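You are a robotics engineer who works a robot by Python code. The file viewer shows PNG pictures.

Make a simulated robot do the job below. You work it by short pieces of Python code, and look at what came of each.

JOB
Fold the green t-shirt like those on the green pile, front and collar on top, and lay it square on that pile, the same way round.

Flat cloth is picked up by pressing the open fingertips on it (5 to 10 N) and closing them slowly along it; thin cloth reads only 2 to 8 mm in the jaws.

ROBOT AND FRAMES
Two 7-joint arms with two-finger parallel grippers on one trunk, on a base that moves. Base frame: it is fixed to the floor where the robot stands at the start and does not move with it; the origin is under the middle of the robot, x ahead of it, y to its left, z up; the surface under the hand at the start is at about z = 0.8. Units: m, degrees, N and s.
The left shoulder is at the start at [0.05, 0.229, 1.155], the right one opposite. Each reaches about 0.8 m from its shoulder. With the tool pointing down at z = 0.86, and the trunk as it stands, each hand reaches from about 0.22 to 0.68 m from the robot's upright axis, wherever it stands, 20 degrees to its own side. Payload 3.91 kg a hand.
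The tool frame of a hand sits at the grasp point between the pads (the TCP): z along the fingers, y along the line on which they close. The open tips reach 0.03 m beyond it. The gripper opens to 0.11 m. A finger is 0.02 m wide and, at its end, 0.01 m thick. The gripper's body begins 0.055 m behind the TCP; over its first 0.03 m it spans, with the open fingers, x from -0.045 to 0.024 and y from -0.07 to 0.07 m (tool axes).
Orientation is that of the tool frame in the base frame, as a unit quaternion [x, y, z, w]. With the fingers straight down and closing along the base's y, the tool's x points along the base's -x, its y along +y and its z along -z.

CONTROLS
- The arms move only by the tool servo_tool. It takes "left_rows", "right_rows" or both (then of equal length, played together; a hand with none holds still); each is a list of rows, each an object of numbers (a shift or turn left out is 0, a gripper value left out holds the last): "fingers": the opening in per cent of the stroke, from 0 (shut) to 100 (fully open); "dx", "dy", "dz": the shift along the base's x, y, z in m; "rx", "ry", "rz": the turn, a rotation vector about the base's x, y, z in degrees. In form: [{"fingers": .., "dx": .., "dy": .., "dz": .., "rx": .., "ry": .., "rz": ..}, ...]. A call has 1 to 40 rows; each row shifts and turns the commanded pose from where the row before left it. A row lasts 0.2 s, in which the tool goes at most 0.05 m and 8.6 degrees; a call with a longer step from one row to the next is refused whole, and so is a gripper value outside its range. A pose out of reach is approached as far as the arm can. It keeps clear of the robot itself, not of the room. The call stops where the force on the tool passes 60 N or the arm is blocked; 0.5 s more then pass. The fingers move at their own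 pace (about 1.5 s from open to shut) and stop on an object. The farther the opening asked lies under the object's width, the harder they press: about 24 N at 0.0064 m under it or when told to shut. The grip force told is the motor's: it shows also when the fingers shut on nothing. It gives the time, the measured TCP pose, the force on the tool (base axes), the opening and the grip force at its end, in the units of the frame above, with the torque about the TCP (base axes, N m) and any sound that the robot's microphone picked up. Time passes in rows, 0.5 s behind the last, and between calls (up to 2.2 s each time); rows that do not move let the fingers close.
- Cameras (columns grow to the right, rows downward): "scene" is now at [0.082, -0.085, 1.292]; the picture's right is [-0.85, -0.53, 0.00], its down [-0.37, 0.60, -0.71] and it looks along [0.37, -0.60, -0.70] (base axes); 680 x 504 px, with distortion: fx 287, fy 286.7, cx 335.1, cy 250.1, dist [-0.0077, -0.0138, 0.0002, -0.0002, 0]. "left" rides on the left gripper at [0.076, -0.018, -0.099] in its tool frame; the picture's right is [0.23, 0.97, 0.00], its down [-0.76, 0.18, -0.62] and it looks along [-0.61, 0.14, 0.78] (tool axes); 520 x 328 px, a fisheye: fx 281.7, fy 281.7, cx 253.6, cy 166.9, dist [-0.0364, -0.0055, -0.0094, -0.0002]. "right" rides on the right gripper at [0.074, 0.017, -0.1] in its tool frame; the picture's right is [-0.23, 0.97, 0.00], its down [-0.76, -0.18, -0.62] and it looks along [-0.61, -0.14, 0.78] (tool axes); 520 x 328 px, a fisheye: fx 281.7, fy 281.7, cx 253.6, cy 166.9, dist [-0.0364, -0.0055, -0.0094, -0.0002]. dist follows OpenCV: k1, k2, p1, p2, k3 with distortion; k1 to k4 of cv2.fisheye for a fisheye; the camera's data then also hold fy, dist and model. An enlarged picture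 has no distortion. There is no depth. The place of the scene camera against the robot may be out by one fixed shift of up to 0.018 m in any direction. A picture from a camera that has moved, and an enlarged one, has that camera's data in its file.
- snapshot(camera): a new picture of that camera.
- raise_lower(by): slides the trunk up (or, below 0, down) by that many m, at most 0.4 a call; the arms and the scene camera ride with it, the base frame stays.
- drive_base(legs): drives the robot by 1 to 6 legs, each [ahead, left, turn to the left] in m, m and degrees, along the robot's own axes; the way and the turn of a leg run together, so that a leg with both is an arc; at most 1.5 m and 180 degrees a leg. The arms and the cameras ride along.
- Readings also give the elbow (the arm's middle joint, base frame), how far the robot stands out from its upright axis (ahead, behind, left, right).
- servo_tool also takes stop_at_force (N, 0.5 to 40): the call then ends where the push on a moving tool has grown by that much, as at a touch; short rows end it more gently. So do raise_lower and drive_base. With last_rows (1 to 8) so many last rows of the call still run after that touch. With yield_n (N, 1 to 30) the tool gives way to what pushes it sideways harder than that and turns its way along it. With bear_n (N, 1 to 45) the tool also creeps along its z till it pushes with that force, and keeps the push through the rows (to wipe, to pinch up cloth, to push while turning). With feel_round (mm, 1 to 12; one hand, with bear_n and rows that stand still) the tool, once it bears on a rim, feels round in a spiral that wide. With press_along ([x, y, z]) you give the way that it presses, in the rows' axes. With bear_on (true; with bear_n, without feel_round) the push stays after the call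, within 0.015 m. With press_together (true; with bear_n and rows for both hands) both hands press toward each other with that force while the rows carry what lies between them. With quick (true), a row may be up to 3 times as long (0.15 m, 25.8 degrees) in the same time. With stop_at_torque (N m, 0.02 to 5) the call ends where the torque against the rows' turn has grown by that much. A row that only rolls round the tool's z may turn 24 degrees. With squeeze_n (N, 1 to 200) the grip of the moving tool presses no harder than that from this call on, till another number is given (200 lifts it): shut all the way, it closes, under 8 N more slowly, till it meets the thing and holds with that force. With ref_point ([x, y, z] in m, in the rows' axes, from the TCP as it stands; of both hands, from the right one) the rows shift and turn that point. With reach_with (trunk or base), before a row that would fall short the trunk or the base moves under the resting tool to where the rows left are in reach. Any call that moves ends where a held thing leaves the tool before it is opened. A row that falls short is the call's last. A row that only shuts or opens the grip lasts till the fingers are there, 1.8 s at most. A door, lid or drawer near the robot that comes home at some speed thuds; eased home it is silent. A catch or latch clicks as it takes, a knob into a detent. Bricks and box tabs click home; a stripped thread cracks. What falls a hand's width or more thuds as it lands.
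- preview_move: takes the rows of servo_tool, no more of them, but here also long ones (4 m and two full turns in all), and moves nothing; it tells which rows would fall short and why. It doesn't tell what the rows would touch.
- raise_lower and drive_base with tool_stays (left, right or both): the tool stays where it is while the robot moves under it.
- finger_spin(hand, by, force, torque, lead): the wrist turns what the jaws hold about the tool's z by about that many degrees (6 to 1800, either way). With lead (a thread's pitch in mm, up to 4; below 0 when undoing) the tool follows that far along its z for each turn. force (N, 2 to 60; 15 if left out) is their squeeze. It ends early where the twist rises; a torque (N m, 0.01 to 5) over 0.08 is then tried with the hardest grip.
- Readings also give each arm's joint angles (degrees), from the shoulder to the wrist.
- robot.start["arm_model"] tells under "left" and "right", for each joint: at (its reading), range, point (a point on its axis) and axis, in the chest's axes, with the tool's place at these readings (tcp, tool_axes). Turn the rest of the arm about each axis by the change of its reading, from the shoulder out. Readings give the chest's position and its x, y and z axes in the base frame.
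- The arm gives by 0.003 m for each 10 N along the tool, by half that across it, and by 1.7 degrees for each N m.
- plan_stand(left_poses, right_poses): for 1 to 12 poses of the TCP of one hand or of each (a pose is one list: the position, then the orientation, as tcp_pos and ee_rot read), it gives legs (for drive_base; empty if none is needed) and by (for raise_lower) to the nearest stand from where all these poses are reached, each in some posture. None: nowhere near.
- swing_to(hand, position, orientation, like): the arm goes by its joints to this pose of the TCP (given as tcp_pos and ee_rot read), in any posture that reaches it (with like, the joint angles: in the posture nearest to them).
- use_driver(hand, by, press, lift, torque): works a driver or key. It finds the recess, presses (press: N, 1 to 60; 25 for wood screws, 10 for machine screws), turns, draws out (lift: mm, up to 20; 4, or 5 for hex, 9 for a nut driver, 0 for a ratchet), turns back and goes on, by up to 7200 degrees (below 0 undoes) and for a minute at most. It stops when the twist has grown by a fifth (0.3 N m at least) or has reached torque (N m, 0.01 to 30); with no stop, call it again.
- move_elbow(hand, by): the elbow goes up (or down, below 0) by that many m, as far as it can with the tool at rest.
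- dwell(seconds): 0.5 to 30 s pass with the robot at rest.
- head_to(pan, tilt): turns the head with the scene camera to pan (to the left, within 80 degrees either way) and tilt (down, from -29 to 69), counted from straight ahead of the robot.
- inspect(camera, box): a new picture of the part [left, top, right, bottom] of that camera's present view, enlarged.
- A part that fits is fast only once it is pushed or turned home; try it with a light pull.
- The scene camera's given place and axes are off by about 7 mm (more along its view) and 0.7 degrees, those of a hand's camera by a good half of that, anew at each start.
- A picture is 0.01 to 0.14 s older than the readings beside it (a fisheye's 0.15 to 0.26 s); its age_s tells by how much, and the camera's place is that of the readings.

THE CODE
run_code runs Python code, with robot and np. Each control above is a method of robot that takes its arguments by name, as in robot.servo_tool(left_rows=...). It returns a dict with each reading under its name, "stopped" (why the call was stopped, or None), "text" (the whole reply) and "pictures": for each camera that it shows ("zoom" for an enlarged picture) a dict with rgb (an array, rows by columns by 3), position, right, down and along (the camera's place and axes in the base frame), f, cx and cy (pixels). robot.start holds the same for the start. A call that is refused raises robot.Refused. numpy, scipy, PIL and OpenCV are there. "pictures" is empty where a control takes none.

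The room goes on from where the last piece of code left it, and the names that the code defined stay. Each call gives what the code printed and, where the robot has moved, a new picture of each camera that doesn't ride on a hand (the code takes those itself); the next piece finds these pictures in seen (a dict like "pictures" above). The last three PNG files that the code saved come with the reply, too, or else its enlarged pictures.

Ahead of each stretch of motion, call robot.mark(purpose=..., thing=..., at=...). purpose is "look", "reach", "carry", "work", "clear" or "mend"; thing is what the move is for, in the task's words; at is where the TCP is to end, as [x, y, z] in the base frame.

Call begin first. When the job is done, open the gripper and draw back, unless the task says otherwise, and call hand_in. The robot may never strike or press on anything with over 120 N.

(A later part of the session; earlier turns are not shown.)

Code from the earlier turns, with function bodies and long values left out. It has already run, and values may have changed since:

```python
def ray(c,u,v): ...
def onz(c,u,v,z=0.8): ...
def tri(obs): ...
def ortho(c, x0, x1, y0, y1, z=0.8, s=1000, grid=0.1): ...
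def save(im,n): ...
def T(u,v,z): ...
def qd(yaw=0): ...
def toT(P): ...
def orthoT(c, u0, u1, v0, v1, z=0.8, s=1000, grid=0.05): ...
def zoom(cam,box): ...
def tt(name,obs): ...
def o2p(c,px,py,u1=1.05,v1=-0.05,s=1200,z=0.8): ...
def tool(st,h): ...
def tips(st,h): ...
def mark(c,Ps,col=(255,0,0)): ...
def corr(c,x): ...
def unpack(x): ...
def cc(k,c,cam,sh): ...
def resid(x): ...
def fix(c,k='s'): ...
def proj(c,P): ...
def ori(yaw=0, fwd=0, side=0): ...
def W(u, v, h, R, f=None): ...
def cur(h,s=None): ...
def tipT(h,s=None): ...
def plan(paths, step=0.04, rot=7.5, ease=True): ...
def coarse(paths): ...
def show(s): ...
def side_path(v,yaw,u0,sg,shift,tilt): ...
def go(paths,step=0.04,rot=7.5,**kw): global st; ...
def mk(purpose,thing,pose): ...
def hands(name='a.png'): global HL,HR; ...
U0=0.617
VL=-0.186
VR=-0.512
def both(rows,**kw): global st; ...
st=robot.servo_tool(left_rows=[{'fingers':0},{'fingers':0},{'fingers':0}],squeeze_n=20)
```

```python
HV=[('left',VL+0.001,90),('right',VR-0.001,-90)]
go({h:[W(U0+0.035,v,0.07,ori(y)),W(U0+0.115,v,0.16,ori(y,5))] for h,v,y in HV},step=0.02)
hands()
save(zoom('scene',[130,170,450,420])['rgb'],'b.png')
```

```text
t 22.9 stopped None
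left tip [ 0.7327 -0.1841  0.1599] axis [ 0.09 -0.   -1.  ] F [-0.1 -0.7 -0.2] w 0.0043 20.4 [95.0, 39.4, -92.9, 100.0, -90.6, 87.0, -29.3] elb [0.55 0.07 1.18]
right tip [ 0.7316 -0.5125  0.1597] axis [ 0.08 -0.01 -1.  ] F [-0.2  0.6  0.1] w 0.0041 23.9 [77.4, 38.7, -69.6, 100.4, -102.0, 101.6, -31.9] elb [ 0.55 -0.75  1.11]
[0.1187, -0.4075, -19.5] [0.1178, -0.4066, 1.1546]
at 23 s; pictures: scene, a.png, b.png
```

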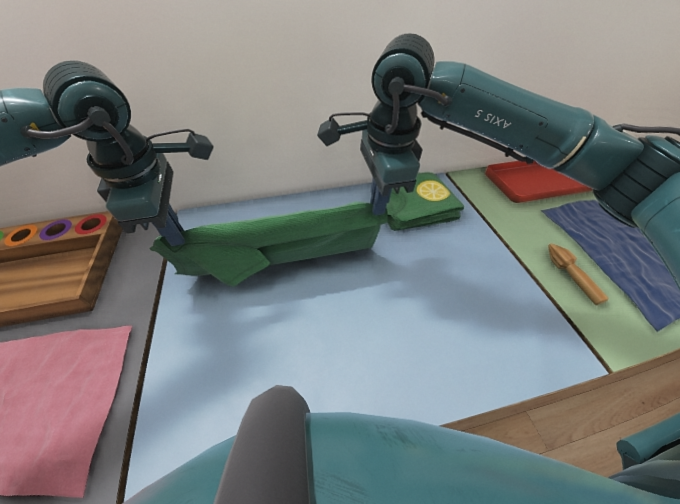

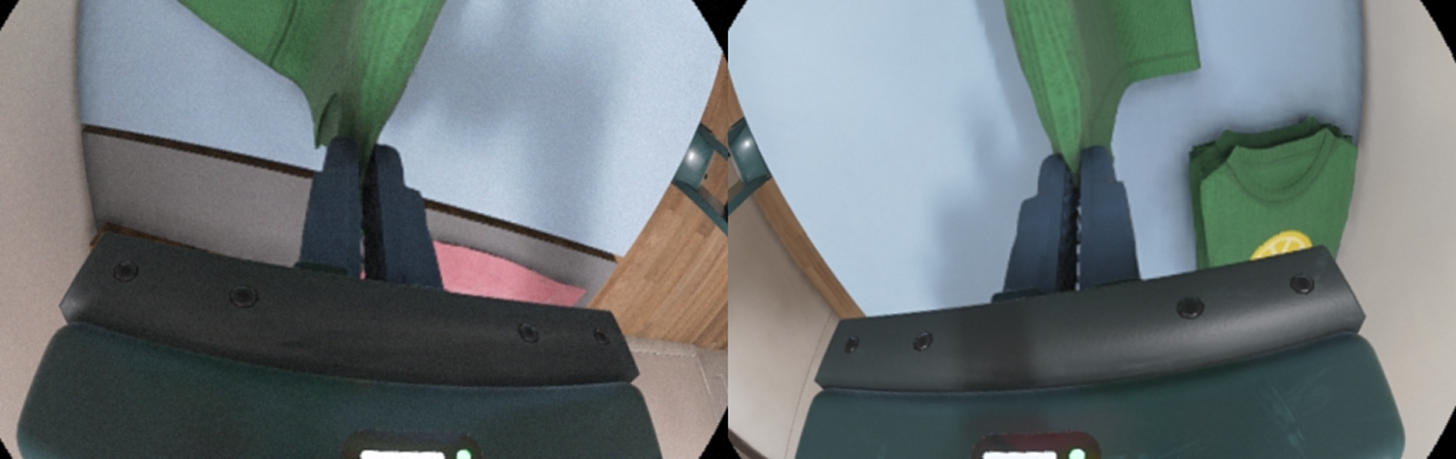

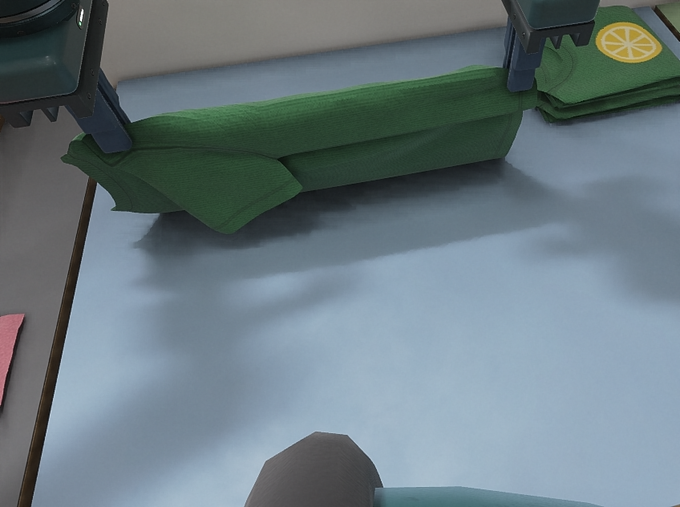

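```python
mk('work','green t-shirt',W(0.597,VL,0.017,ori(90,35)))
go({h:[W(0.722,v,0.128,ori(y,10)),W(0.685,v,0.095,ori(y,20)),W(0.635,v,0.048,ori(y,32)),W(0.597,v,0.017,ori(y,35))] for h,v,y in HV},step=0.015,rot=4)
hands()
Z=zoom('scene',[130,190,450,440]);save(Z['rgb'],'b.png')
```

```text
t 27.4 stopped None
left tip [ 0.5964 -0.1851  0.0164] axis [ 0.58 -0.01 -0.82] F [ 0.3 -0.8 -0.2] w 0.0043 19.7 [71.3, 47.8, -115.4, 139.8, -164.0, 84.1, 15.8] elb [0.5  0.1  1.07]
right tip [ 0.5977 -0.5137  0.0167] axis [ 0.57  0.01 -0.82] F [-0.6  1.2  0.3] w 0.0041 23.8 [77.4, 48.8, -121.9, 140.4, -163.8, 80.9, 18.6] elb [ 0.51 -0.79  1.1 ]
[0.1187, -0.4075, -19.5] [0.1177, -0.4066, 1.1546]
at 28 s; pictures: scene, a.png, b.png
```

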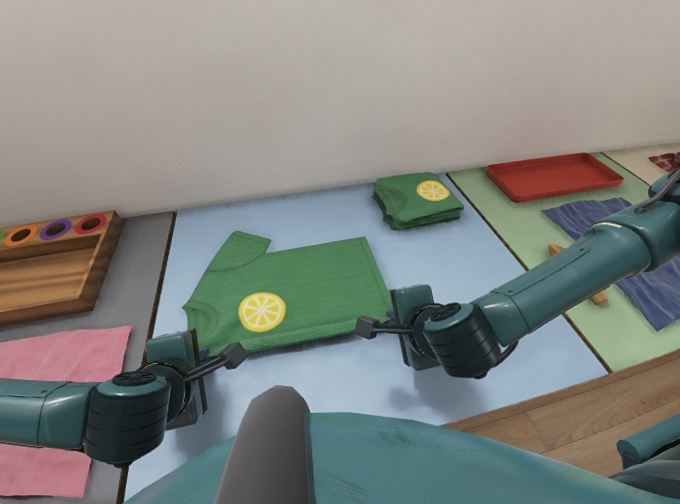

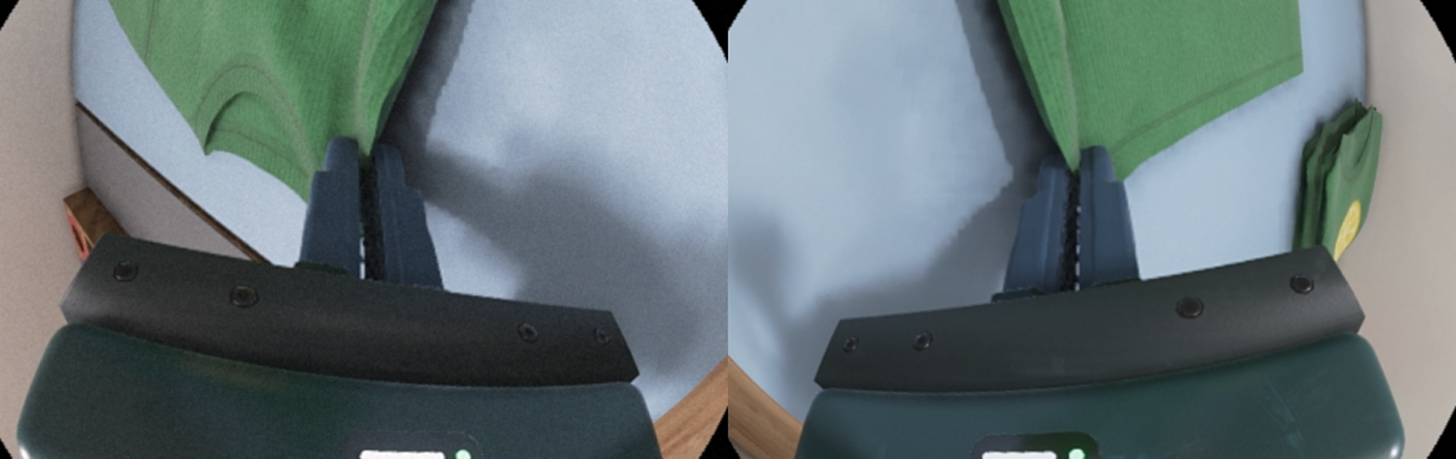

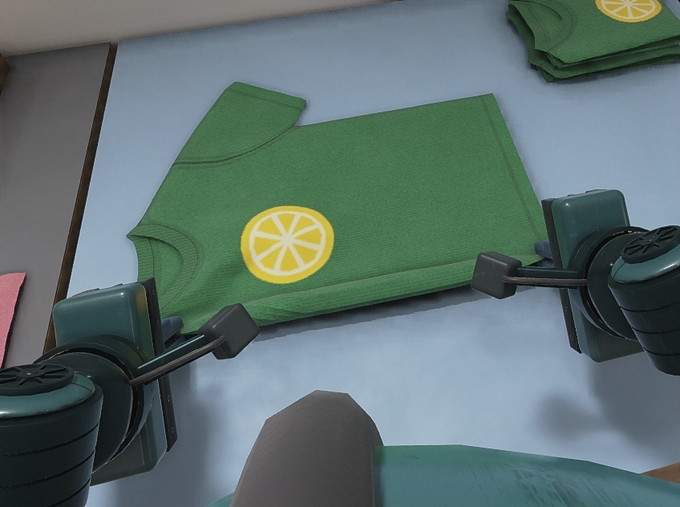

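```python
mk('clear','green t-shirt',W(0.60,VL,0.075,ori(90,10)))
both([{'fingers':22,'dz':0.003},{'fingers':22}])
go({h:[W(0.580,v,0.036,ori(y,25)),W(0.578,v,0.055,ori(y,17)),W(0.60,v,0.08,ori(y,8))] for h,v,y in HV},step=0.02,rot=5)
hands()
Z=zoom('scene',[130,190,450,440]);save(Z['rgb'],'b.png')
save(orthoT(fix(Z),0.50,0.95,-0.60,-0.08,z=0.803,s=1800,grid=0.02),'c.png')
```

```text
t 28.3 stopped None
left tip [ 0.5963 -0.1851  0.0195] axis [ 0.58  0.   -0.82] F [0.1 0.1 0. ] w 0.0243 0.0 [71.6, 47.7, -115.1, 140.2, -163.4, 84.7, 15.6] elb [0.5  0.1  1.08]
right tip [ 0.5972 -0.5134  0.0207] axis [ 0.57  0.01 -0.82] F [-0.4 -0.3  0.1] w 0.024 0.1 [77.7, 49.1, -121.4, 140.9, -163.0, 81.2, 18.2] elb [ 0.51 -0.8   1.1 ]
[0.1187, -0.4075, -19.5] [0.1178, -0.4066, 1.1546]
t 30.9 stopped None
left tip [ 0.601  -0.1839  0.0794] axis [ 0.14 -0.   -0.99] F [0. 0. 0.] w 0.0243 0.0 [86.9, 49.3, -100.4, 131.1, -108.1, 80.8, -6.2] elb [0.51 0.11 1.14]
right tip [ 0.5999 -0.5132  0.0793] axis [ 0.15 -0.   -0.99] F [-0.5  0.3  0.6] w 0.024 0.1 [92.8, 50.5, -107.1, 132.1, -107.4, 77.0, -5.3] elb [ 0.51 -0.8   1.16]
[0.1187, -0.4075, -19.5] [0.1178, -0.4066, 1.155]
at 31 s; pictures: scene, a.png, b.png, c.png
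```

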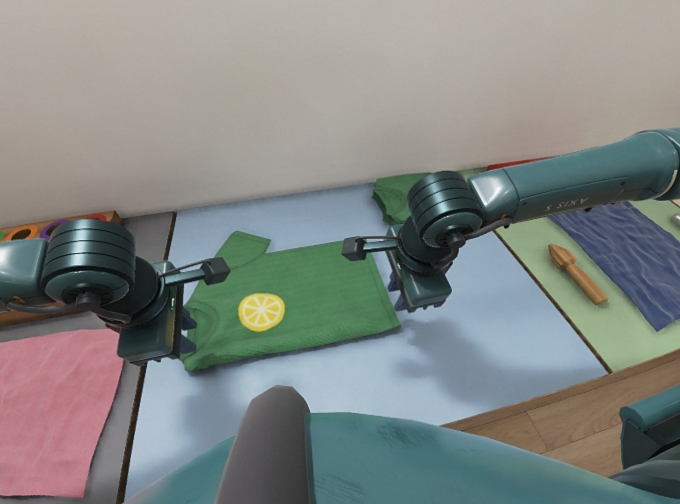

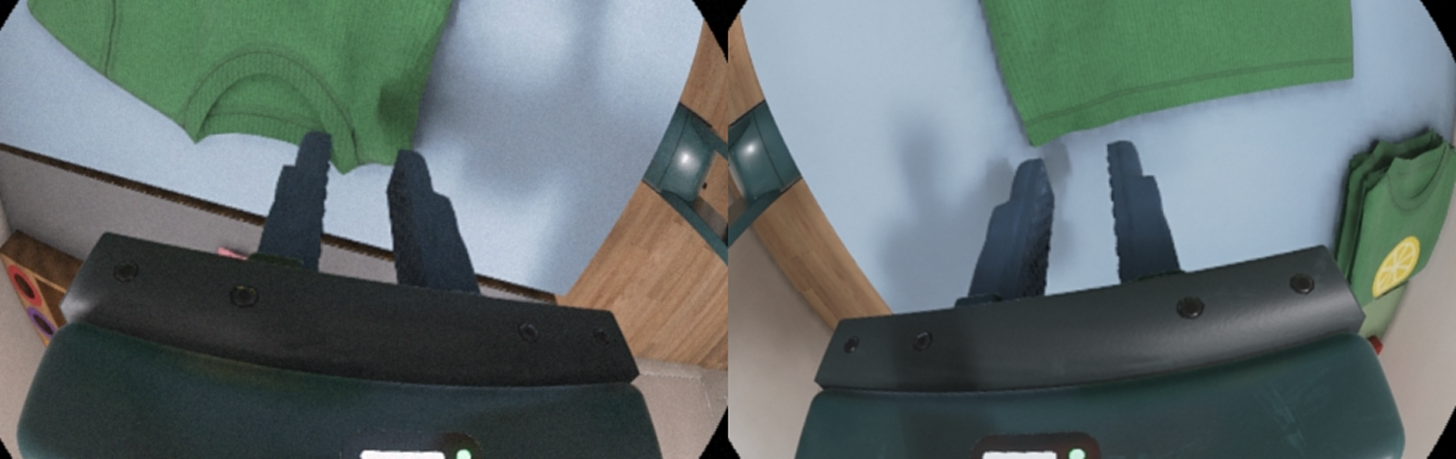

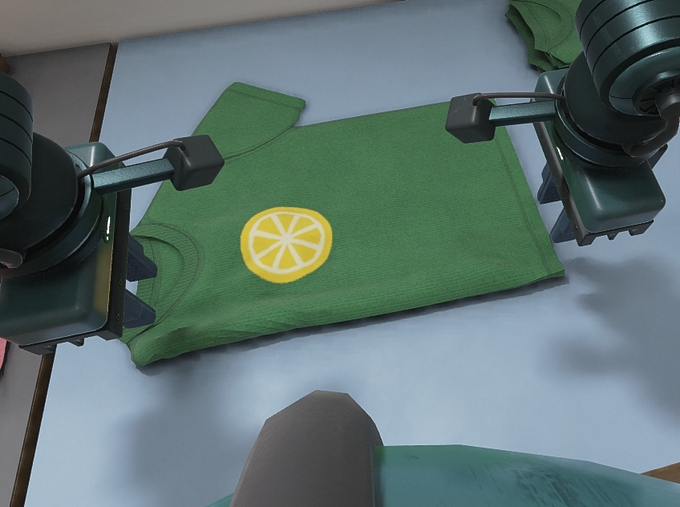

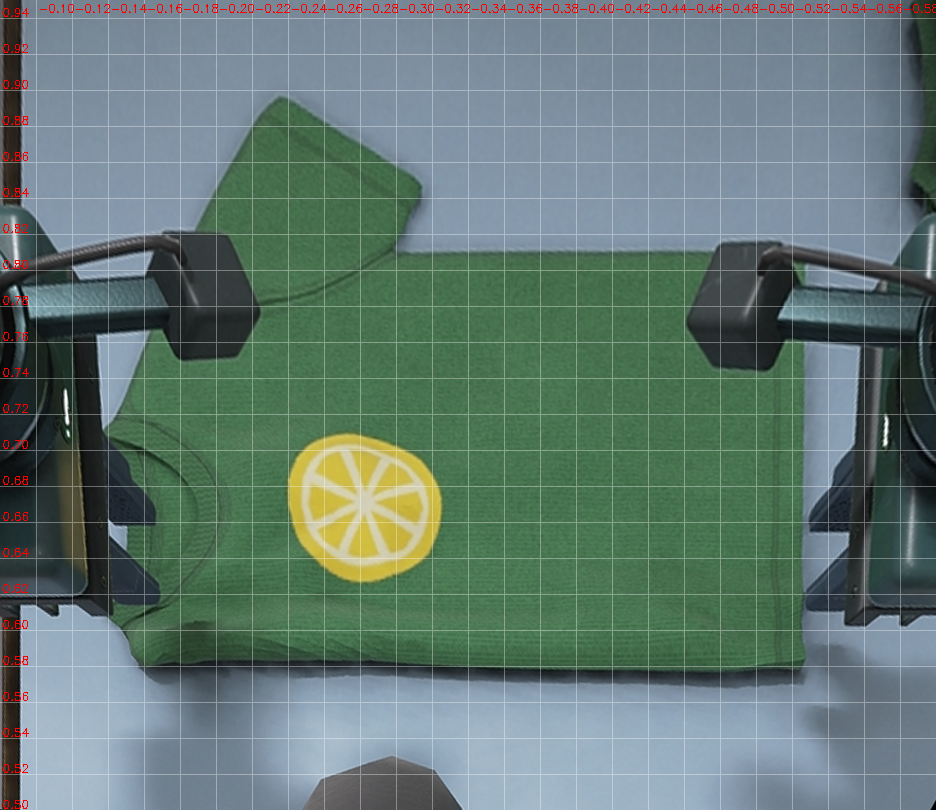

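```python
Z=zoom('scene',[175,275,315,385]);im=Z['rgb'].astype(float);save(np.clip((im-20)*1.9,0,255).astype(np.uint8),'a.png')
Z2=zoom('left',[100,0,340,150]);save(Z2['rgb'],'b.png')
Z3=zoom('right',[160,0,360,130]);save(Z3['rgb'],'c.png')
```

```text
at 31 s; pictures: a.png, b.png, c.png
```

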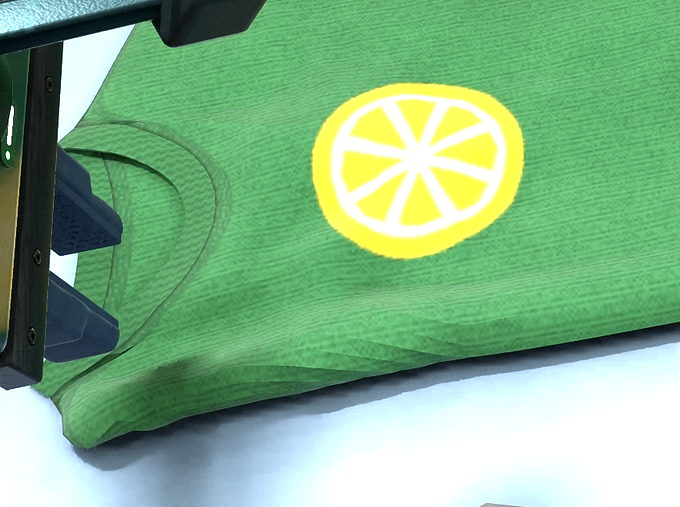

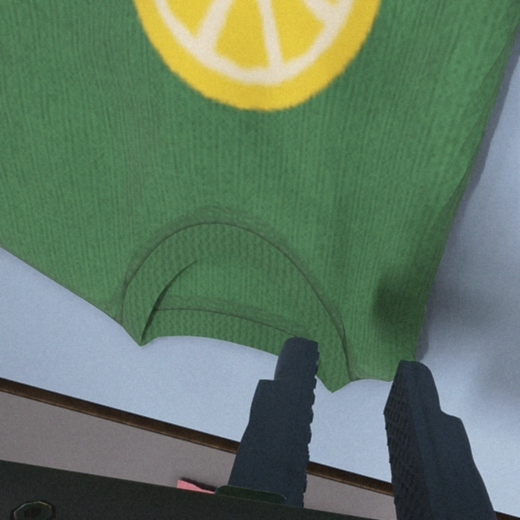

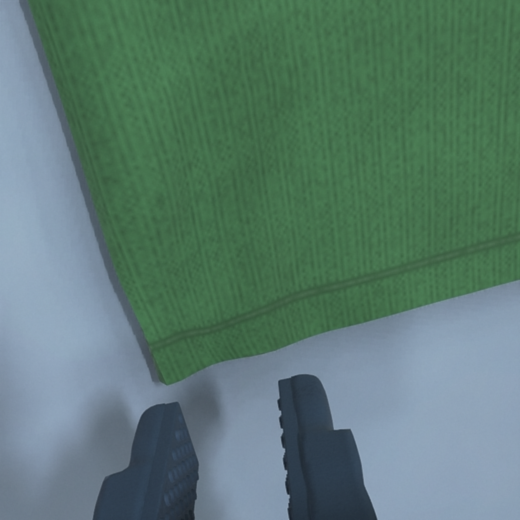

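```python
fz,f2,f3=fix(Z),fix(Z2,'l'),fix(Z3,'r')
tt('lemon rim',[(fz,312,165),(f2,262,109)])
tt('lemon inner rim',[(fz,331,168),(f2,262,84)])
tt('collar low',[(fz,216,205),(f2,215,222)])
tt('near shoulder',[(fz,78,446),(f2,414,378)])
print('colF',toT(onz(f2,142,345,0.803)),'colN',toT(onz(f2,333,391,0.805)))
print('hem near',toT(onz(f3,166,384,0.805)))
save(orthoT(fix(HL,'l'),0.54,0.90,-0.30,-0.10,z=0.803,s=2000,grid=0.02),'a.png')
save(orthoT(fix(HR,'r'),0.54,0.90,-0.60,-0.40,z=0.803,s=2000,grid=0.02),'b.png')
```

```text
lemon rim [ 0.6509 -0.2465  0.8418] [array([-7.8,  5.2]), array([ -4. , -13.8])]
lemon inner rim [ 0.6546 -0.2514  0.8312] [array([-6.5,  5. ]), array([ -4. , -12.1])]
collar low [ 0.6857 -0.1918  0.7719] [array([-1.6,  0.4]), array([-0.1, -1.4])]
near shoulder [ 0.5768 -0.1622  0.8137] [array([-2.3, -0.1]), array([ 0.6, -1.4])]
colF [ 0.708  -0.1342  0.803 ] colN [ 0.6111 -0.139   0.805 ]
hem near [ 0.579  -0.5269  0.805 ]
at 31 s; pictures: a.png, b.png
```

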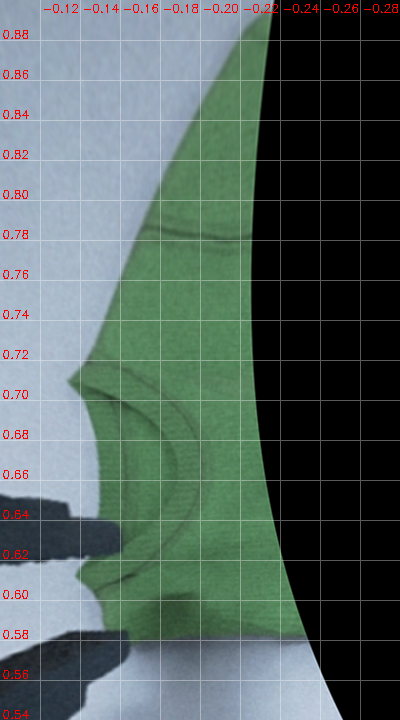

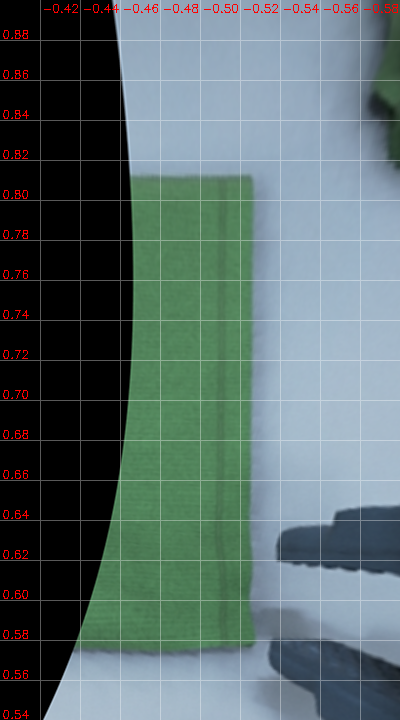

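```python
U1=0.755
HV=[('left',-0.185,90),('right',-0.509,-90)]
mk('reach','green t-shirt',W(U1,-0.185,0.005,ori(90)))
go({h:[W(0.70,v,0.065,ori(y,2),42),W(U1-0.003,v,0.035,ori(y),42),W(U1,v,0.018,ori(y),42)] for h,v,y in HV},step=0.03)
hands()
save(orthoT(fix(HL,'l'),0.66,0.86,-0.26,-0.10,z=0.803,s=3000,grid=0.02),'b.png')
save(orthoT(fix(HR,'r'),0.66,0.86,-0.60,-0.44,z=0.803,s=3000,grid=0.02),'c.png')
both([{'dz':-0.006},{'dz':-0.003}]+[{}]*4,bear_n=7)
```

```text
t 33.8 stopped None
left tip [ 0.7542 -0.1856  0.0193] axis [-0.  0. -1.] F [-0.1  0.1  0.2] w 0.0464 0.0 [81.5, 32.2, -99.5, 84.2, -95.8, 75.6, -36.6] elb [0.56 0.03 1.11]
right tip [ 0.7553 -0.5089  0.0184] axis [-0.  0. -1.] F [-0.1  0.1  0.3] w 0.0459 0.1 [84.8, 32.8, -104.5, 84.3, -92.5, 72.3, -37.5] elb [ 0.57 -0.72  1.13]
[0.1187, -0.4075, -19.5] [0.1178, -0.4066, 1.1561]
t 35.2 stopped None
left tip [ 0.7541 -0.186   0.0046] axis [-0. -0. -1.] F [-0.9  0.2  7.7] w 0.0464 0.1 [80.0, 31.6, -99.9, 82.8, -96.7, 74.0, -37.1] elb [0.57 0.03 1.11]
right tip [ 0.7556 -0.5089  0.0033] axis [-0.  0. -1.] F [-1.3 -0.7  8. ] w 0.0459 0.0 [83.1, 32.1, -105.0, 82.8, -93.5, 70.8, -37.9] elb [ 0.57 -0.72  1.12]
[0.1187, -0.4075, -19.5] [0.1167, -0.4062, 1.1562]
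at 35 s; pictures: scene, a.png, b.png, c.png
```

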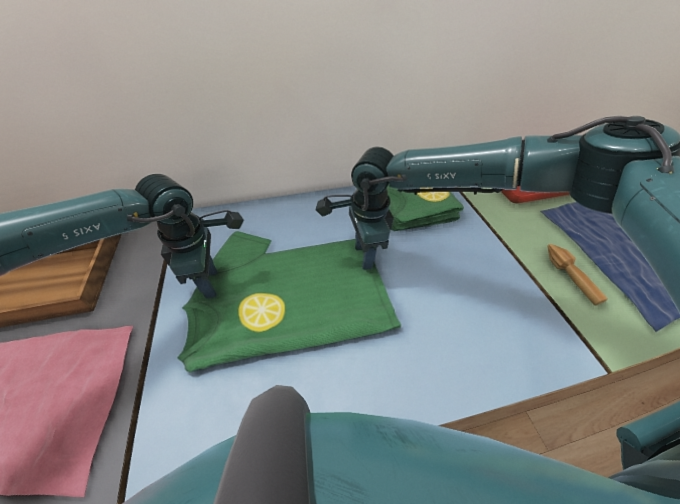

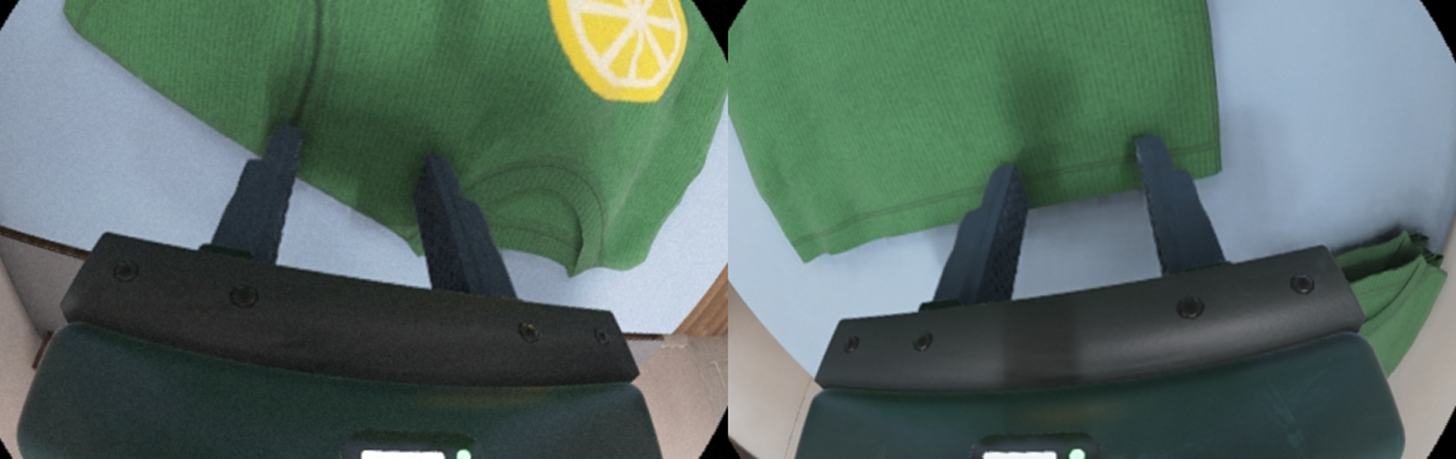

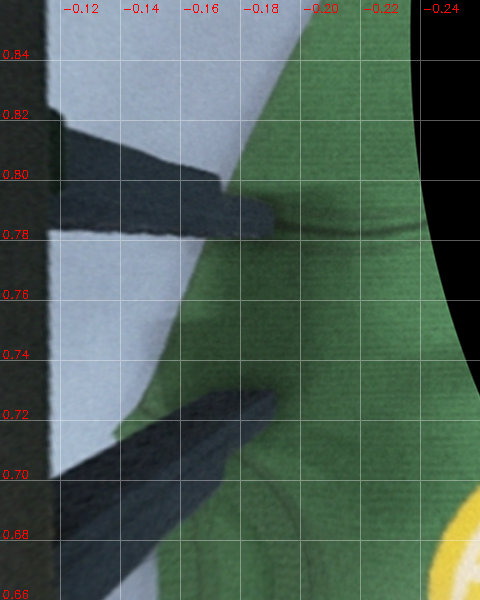

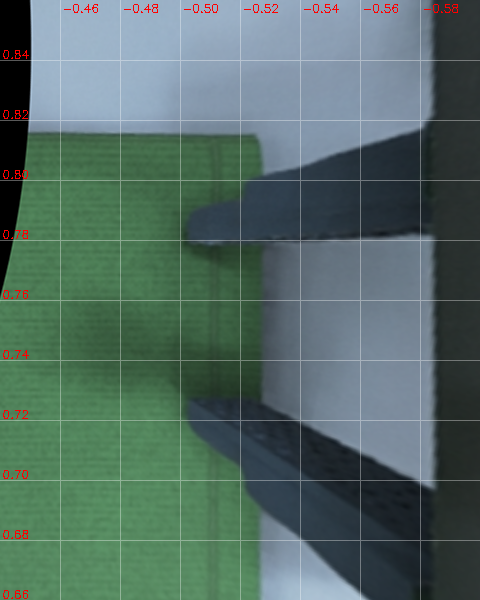

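```python
def shiftrow(du=0,dv=0,dz=0,f=None):
    d=T(du,dv,dz);r_={'dx':float(d[0]),'dy':float(d[1]),'dz':float(d[2])}
    if f is not None: r_['fingers']=float(f)
    return r_
fs=[38,34,30,26,22,18,14,10]
rows=[shiftrow(-0.0022,f=f) for f in fs]+[shiftrow(-0.002,f=0),shiftrow(-0.001,f=0),{'fingers':0},{'fingers':0}]
both(rows,bear_n=7,squeeze_n=22)
hands()
save(zoom('scene',[130,170,450,420])['rgb'],'b.png')
```

```text
t 37.8 stopped None
left tip [ 0.7351 -0.1865  0.0046] axis [ 0. -0. -1.] F [1.9 0.  7.2] w 0.0041 24.1 [80.0, 33.9, -100.4, 88.6, -98.3, 73.8, -33.5] elb [0.56 0.04 1.11]
right tip [ 0.7362 -0.5086  0.0034] axis [-0.  0. -1.] F [ 1.4 -0.   7.5] w 0.0035 23.9 [83.3, 34.5, -105.4, 88.5, -95.2, 70.6, -34.3] elb [ 0.56 -0.73  1.12]
[0.1187, -0.4075, -19.5] [0.1172, -0.4063, 1.1561]
at 38 s; pictures: scene, a.png, b.png
```

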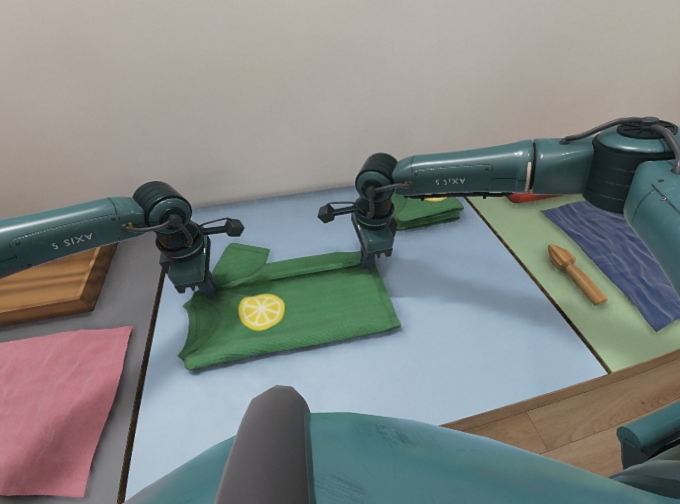

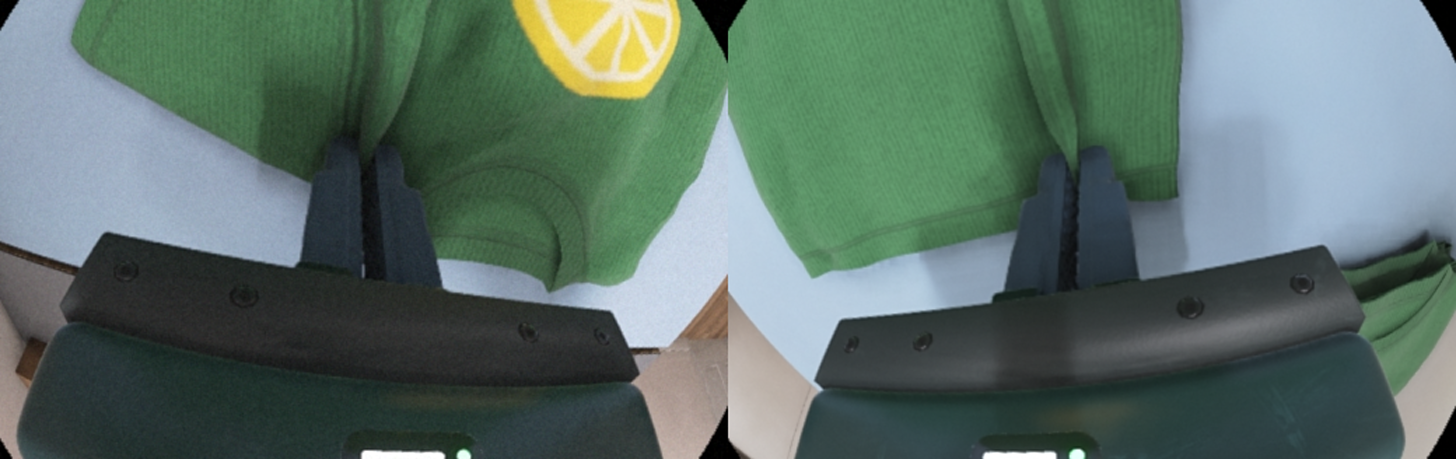

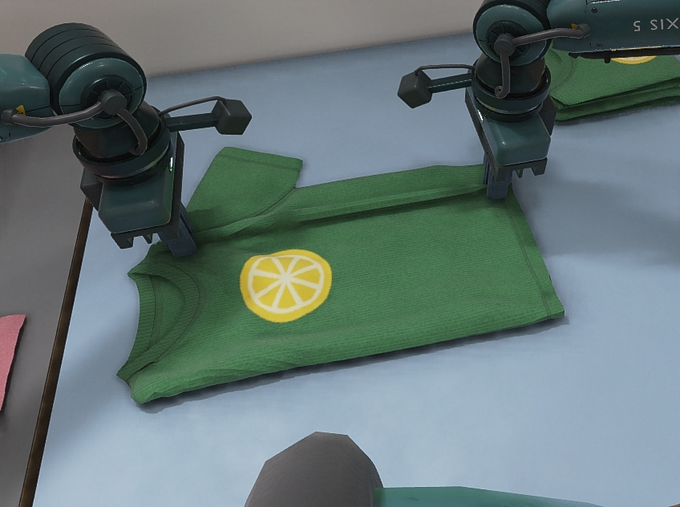

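```python
HV=[('left',-0.185,90),('right',-0.510,-90)]
mk('work','green t-shirt',W(0.585,-0.185,0.15,ori(90,-5)))
go({h:[W(0.722,v,0.035,ori(y)),W(0.68,v,0.088,ori(y)),W(0.625,v,0.135,ori(y,-3)),W(0.585,v,0.15,ori(y,-5))] for h,v,y in HV},step=0.018)
hands()
save(zoom('scene',[110,200,450,460])['rgb'],'b.png')
save(zoom('left',[100,0,380,170])['rgb'],'c.png')
```

```text
t 41.8 stopped None
left tip [ 0.5834 -0.1846  0.1472] axis [-0.09  0.   -1.  ] F [ 0.1 -0.6 -0.2] w 0.0038 24.6 [94.0, 48.1, -93.1, 125.5, -82.8, 89.6, -12.9] elb [0.52 0.1  1.17]
right tip [ 0.5838 -0.5104  0.147 ] axis [-0.09 -0.   -1.  ] F [0.1 0.7 0.2] w 0.0035 24.1 [99.3, 49.5, -99.1, 126.0, -81.2, 86.2, -14.4] elb [ 0.51 -0.8   1.19]
[0.1187, -0.4075, -19.5] [0.1179, -0.4066, 1.1554]
at 42 s; pictures: scene, a.png, b.png, c.png
```

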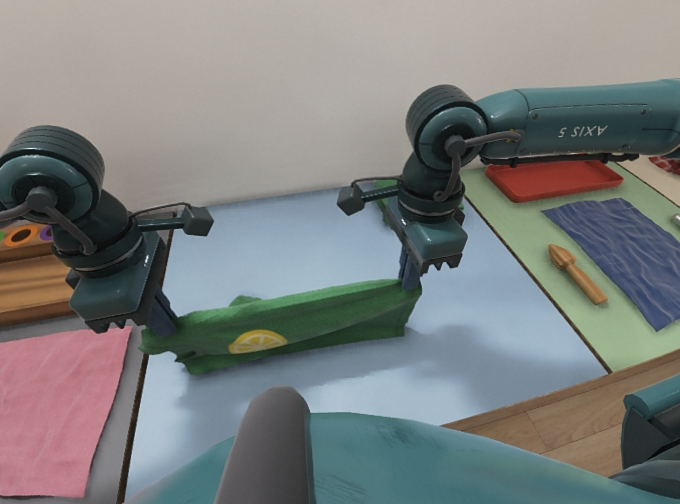

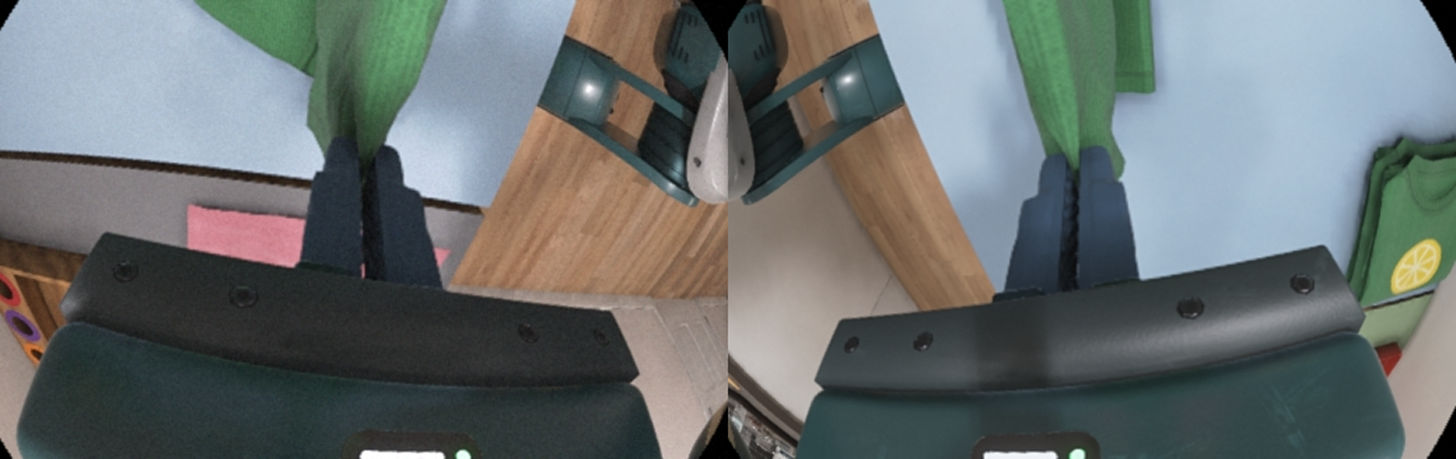

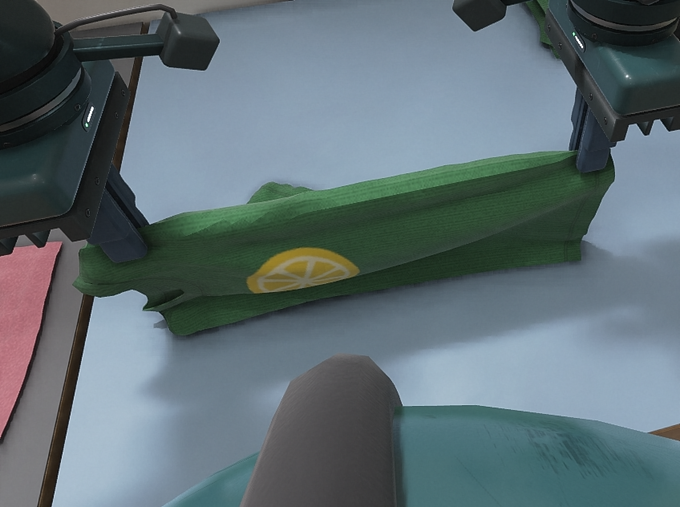

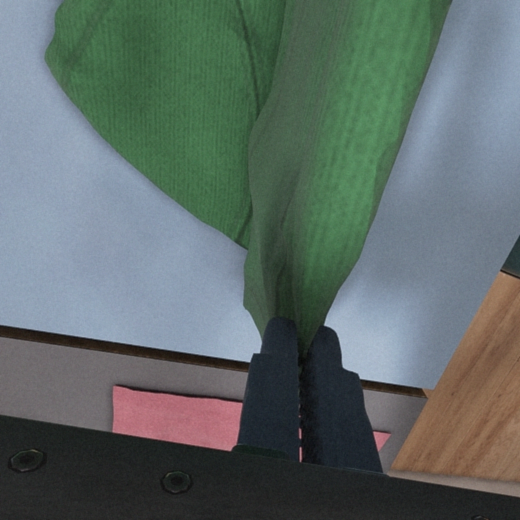

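```python
Za=zoom('scene',[215,280,285,330]);save(Za['rgb'],'a.png')
Zb=zoom('left',[110,0,260,80]);save(Zb['rgb'],'b.png')
save(orthoT(fix(HL,'l'),0.52,0.76,-0.32,-0.12,z=0.803,s=2500,grid=0.02),'c.png')
```

```text
at 42 s; pictures: a.png, b.png, c.png
```

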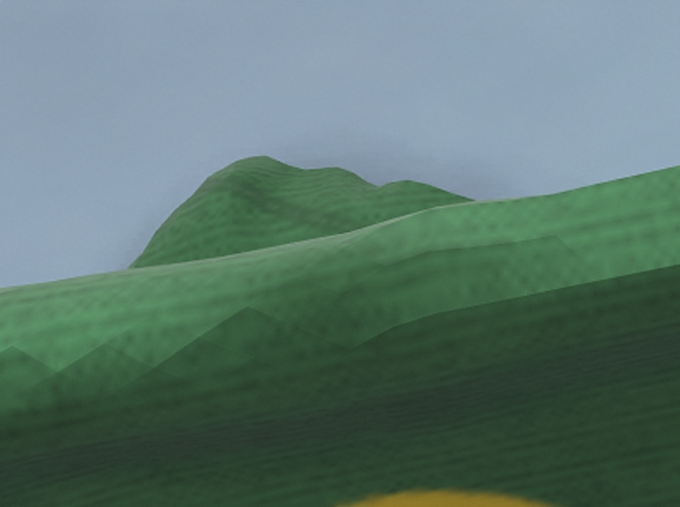

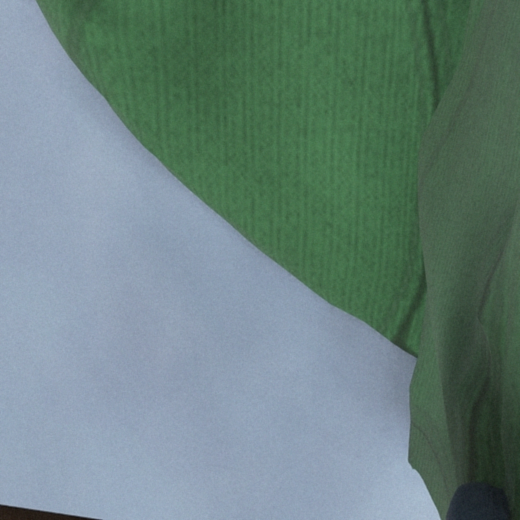

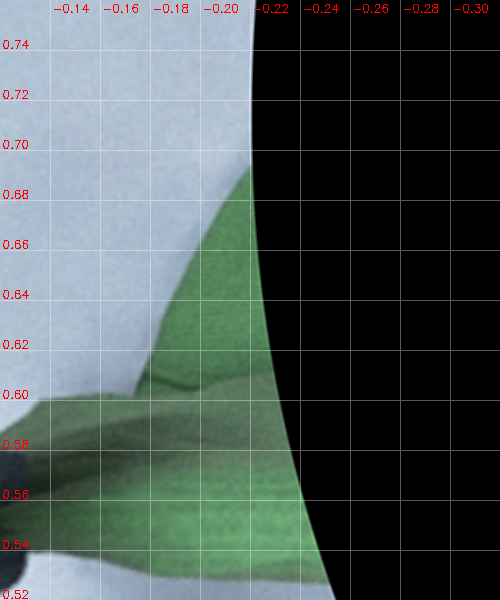

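```python
Zc=zoom('left',[100,0,380,170])
tt('cuff top',[(fix(Za),262,157),(fix(Zc,'l'),46,62)])
for h_ in (0.003,0.01,0.02): print(h_,toT(onz(fix(Za),262,157,0.8+h_)),toT(onz(fix(Zc,'l'),46,62,0.8+h_)))
print('flap edge at hem',toT(onz(fix(HR,'r'),(1155-728)/1.4,92/1.4,0.803)))
Zd=zoom('left',[60,0,300,120]);save(Zd['rgb'],'a.png')
```

```text
cuff top [ 0.7155 -0.2423  0.7951] [array([-13.2,   8.9]), array([-4.2, -8.2])]
0.003 [ 0.7116 -0.2468  0.803 ] [ 0.7112 -0.24    0.803 ]
0.01 [ 0.7067 -0.2484  0.81  ] [ 0.7088 -0.2404  0.81  ]
0.02 [ 0.6998 -0.2507  0.82  ] [ 0.7052 -0.241   0.82  ]
flap edge at hem [ 0.6209 -0.5306  0.803 ]
at 42 s; pictures: a.png
```

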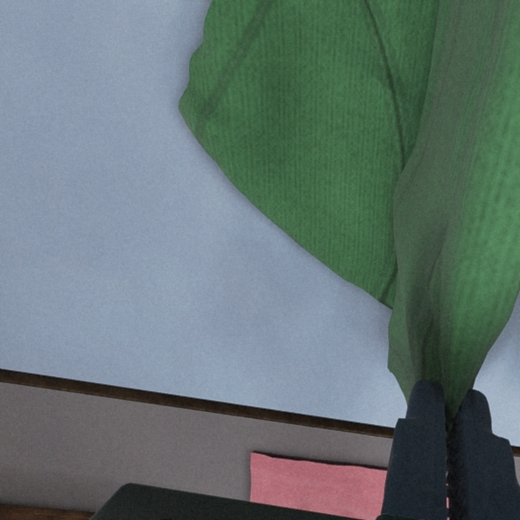

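```python
mk('work','green t-shirt',W(0.733,-0.185,0.017,ori(90,-30)))
PP={h:[W(0.595,v,0.128,ori(y,-10)),W(0.635,v,0.097,ori(y,-18)),W(0.69,v,0.05,ori(y,-28)),W(ue,v,0.017,ori(y,-31))] for (h,v,y),ue in zip(HV,(0.734,0.731))}
print(robot.preview_move(**coarse({h:[cur(h)]+p for h,p in PP.items()}))['text'])
go(PP,step=0.015,rot=4)
hands()
Z=zoom('scene',[130,190,450,440]);save(Z['rgb'],'b.png')
save(orthoT(fix(Z),0.50,0.85,-0.60,-0.08,z=0.807,s=1800,grid=0.02),'c.png')
```

```text
every row is in reach
t 45.7 stopped None
left tip [ 0.7334 -0.1851  0.0164] axis [-0.52  0.01 -0.86] F [-0.1 -0.4  0.2] w 0.0038 24.2 [77.3, 15.6, -97.8, 46.7, -75.5, 100.2, -58.8] elb [ 0.59 -0.05  1.09]
right tip [ 0.73   -0.5098  0.0168] axis [-0.51  0.   -0.86] F [0.1 0.1 0.5] w 0.0035 24.2 [79.3, 17.7, -102.2, 49.6, -71.6, 97.9, -59.1] elb [ 0.59 -0.65  1.1 ]
[0.1187, -0.4075, -19.5] [0.1179, -0.4067, 1.1554]
at 46 s; pictures: scene, a.png, b.png, c.png
```

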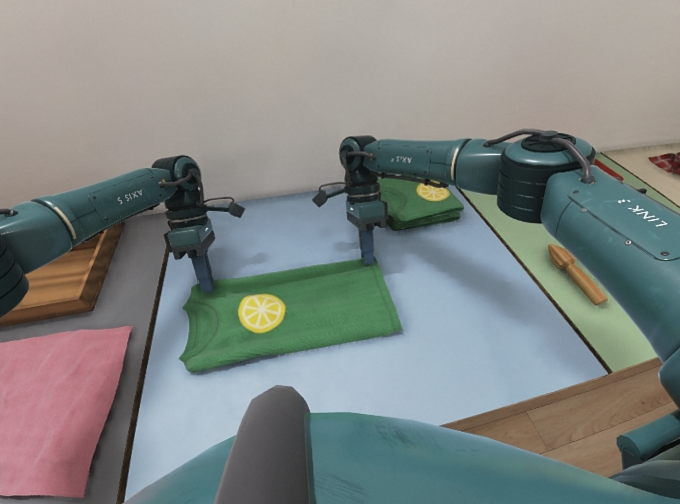

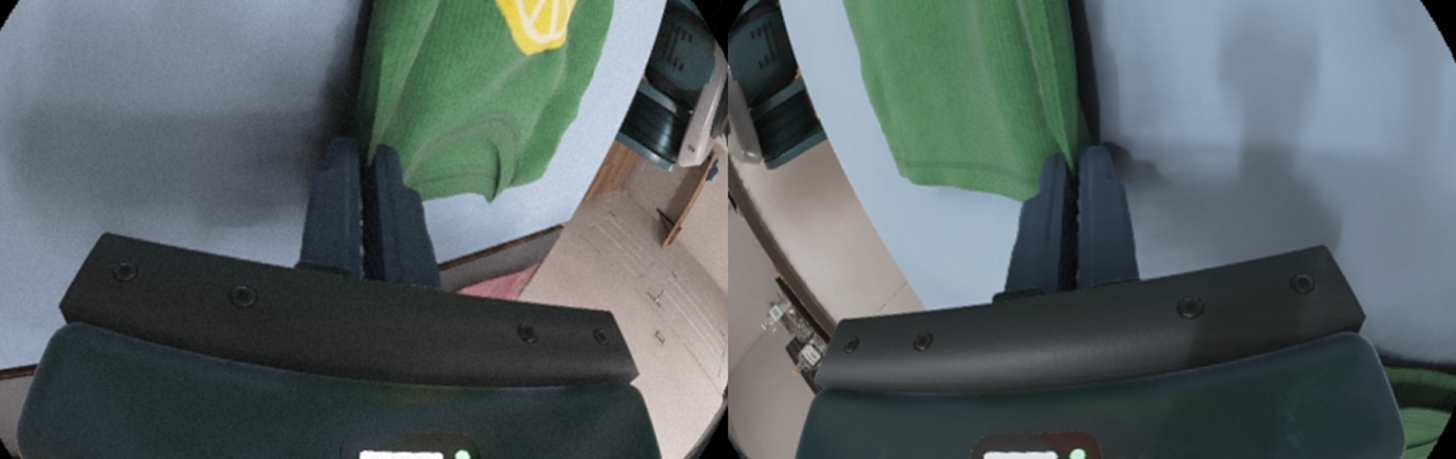

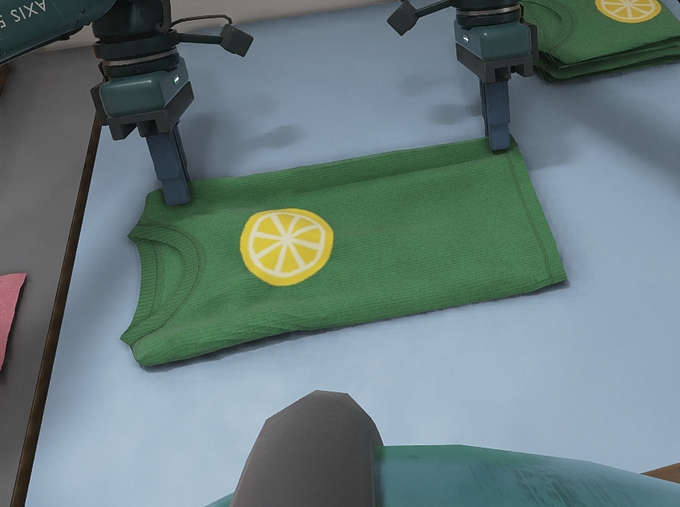

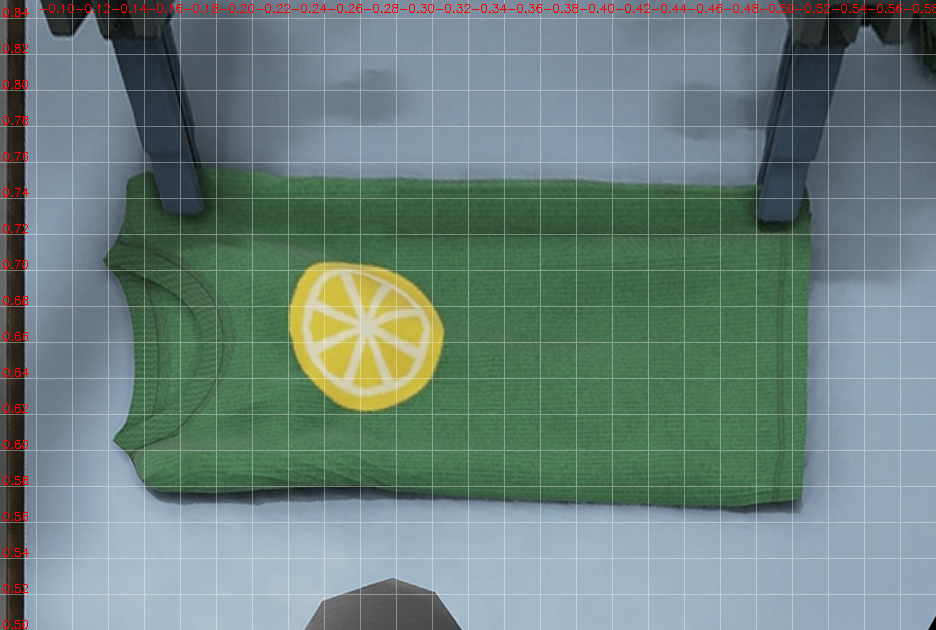

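```python
mk('clear','green t-shirt',W(0.735,-0.185,0.09,ori(90,-5)))
both([{'fingers':22,'dz':0.003},{'fingers':22}])
go({h:[W(0.751,v,0.036,ori(y,-24)),W(0.755,v,0.058,ori(y,-15)),W(0.735,v,0.09,ori(y,-4))] for h,v,y in HV},step=0.02,rot=5)
hands()
Z=zoom('scene',[130,190,450,440]);save(Z['rgb'],'b.png')
save(orthoT(fix(Z),0.50,0.85,-0.60,-0.08,z=0.807,s=1800,grid=0.02),'c.png')
```

```text
t 46.8 stopped None
left tip [ 0.7337 -0.1849  0.0197] axis [-0.51 -0.   -0.86] F [-0.   0.1  0.1] w 0.024 0.0 [77.6, 16.0, -97.5, 47.2, -75.3, 100.3, -58.7] elb [ 0.59 -0.05  1.09]
right tip [ 0.7303 -0.51    0.0193] axis [-0.51  0.   -0.86] F [ 0.7 -0.3  0.4] w 0.0246 0.1 [79.6, 17.9, -102.1, 50.1, -71.5, 98.0, -58.8] elb [ 0.59 -0.65  1.1 ]
[0.1187, -0.4075, -19.5] [0.1178, -0.4067, 1.1554]
t 48.9 stopped None
left tip [ 0.7354 -0.1848  0.0898] axis [-0.07  0.   -1.  ] F [ 0.1  0.  -0.2] w 0.024 0.0 [89.5, 34.6, -98.2, 89.2, -87.0, 83.8, -35.9] elb [0.56 0.05 1.15]
right tip [ 0.7349 -0.5102  0.0903] axis [-0.08  0.   -1.  ] F [0.  0.  0.3] w 0.0246 0.0 [92.8, 35.5, -103.0, 89.5, -83.8, 81.1, -36.6] elb [ 0.56 -0.74  1.16]
[0.1187, -0.4075, -19.5] [0.118, -0.4067, 1.155]
at 49 s; pictures: scene, a.png, b.png, c.png
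```

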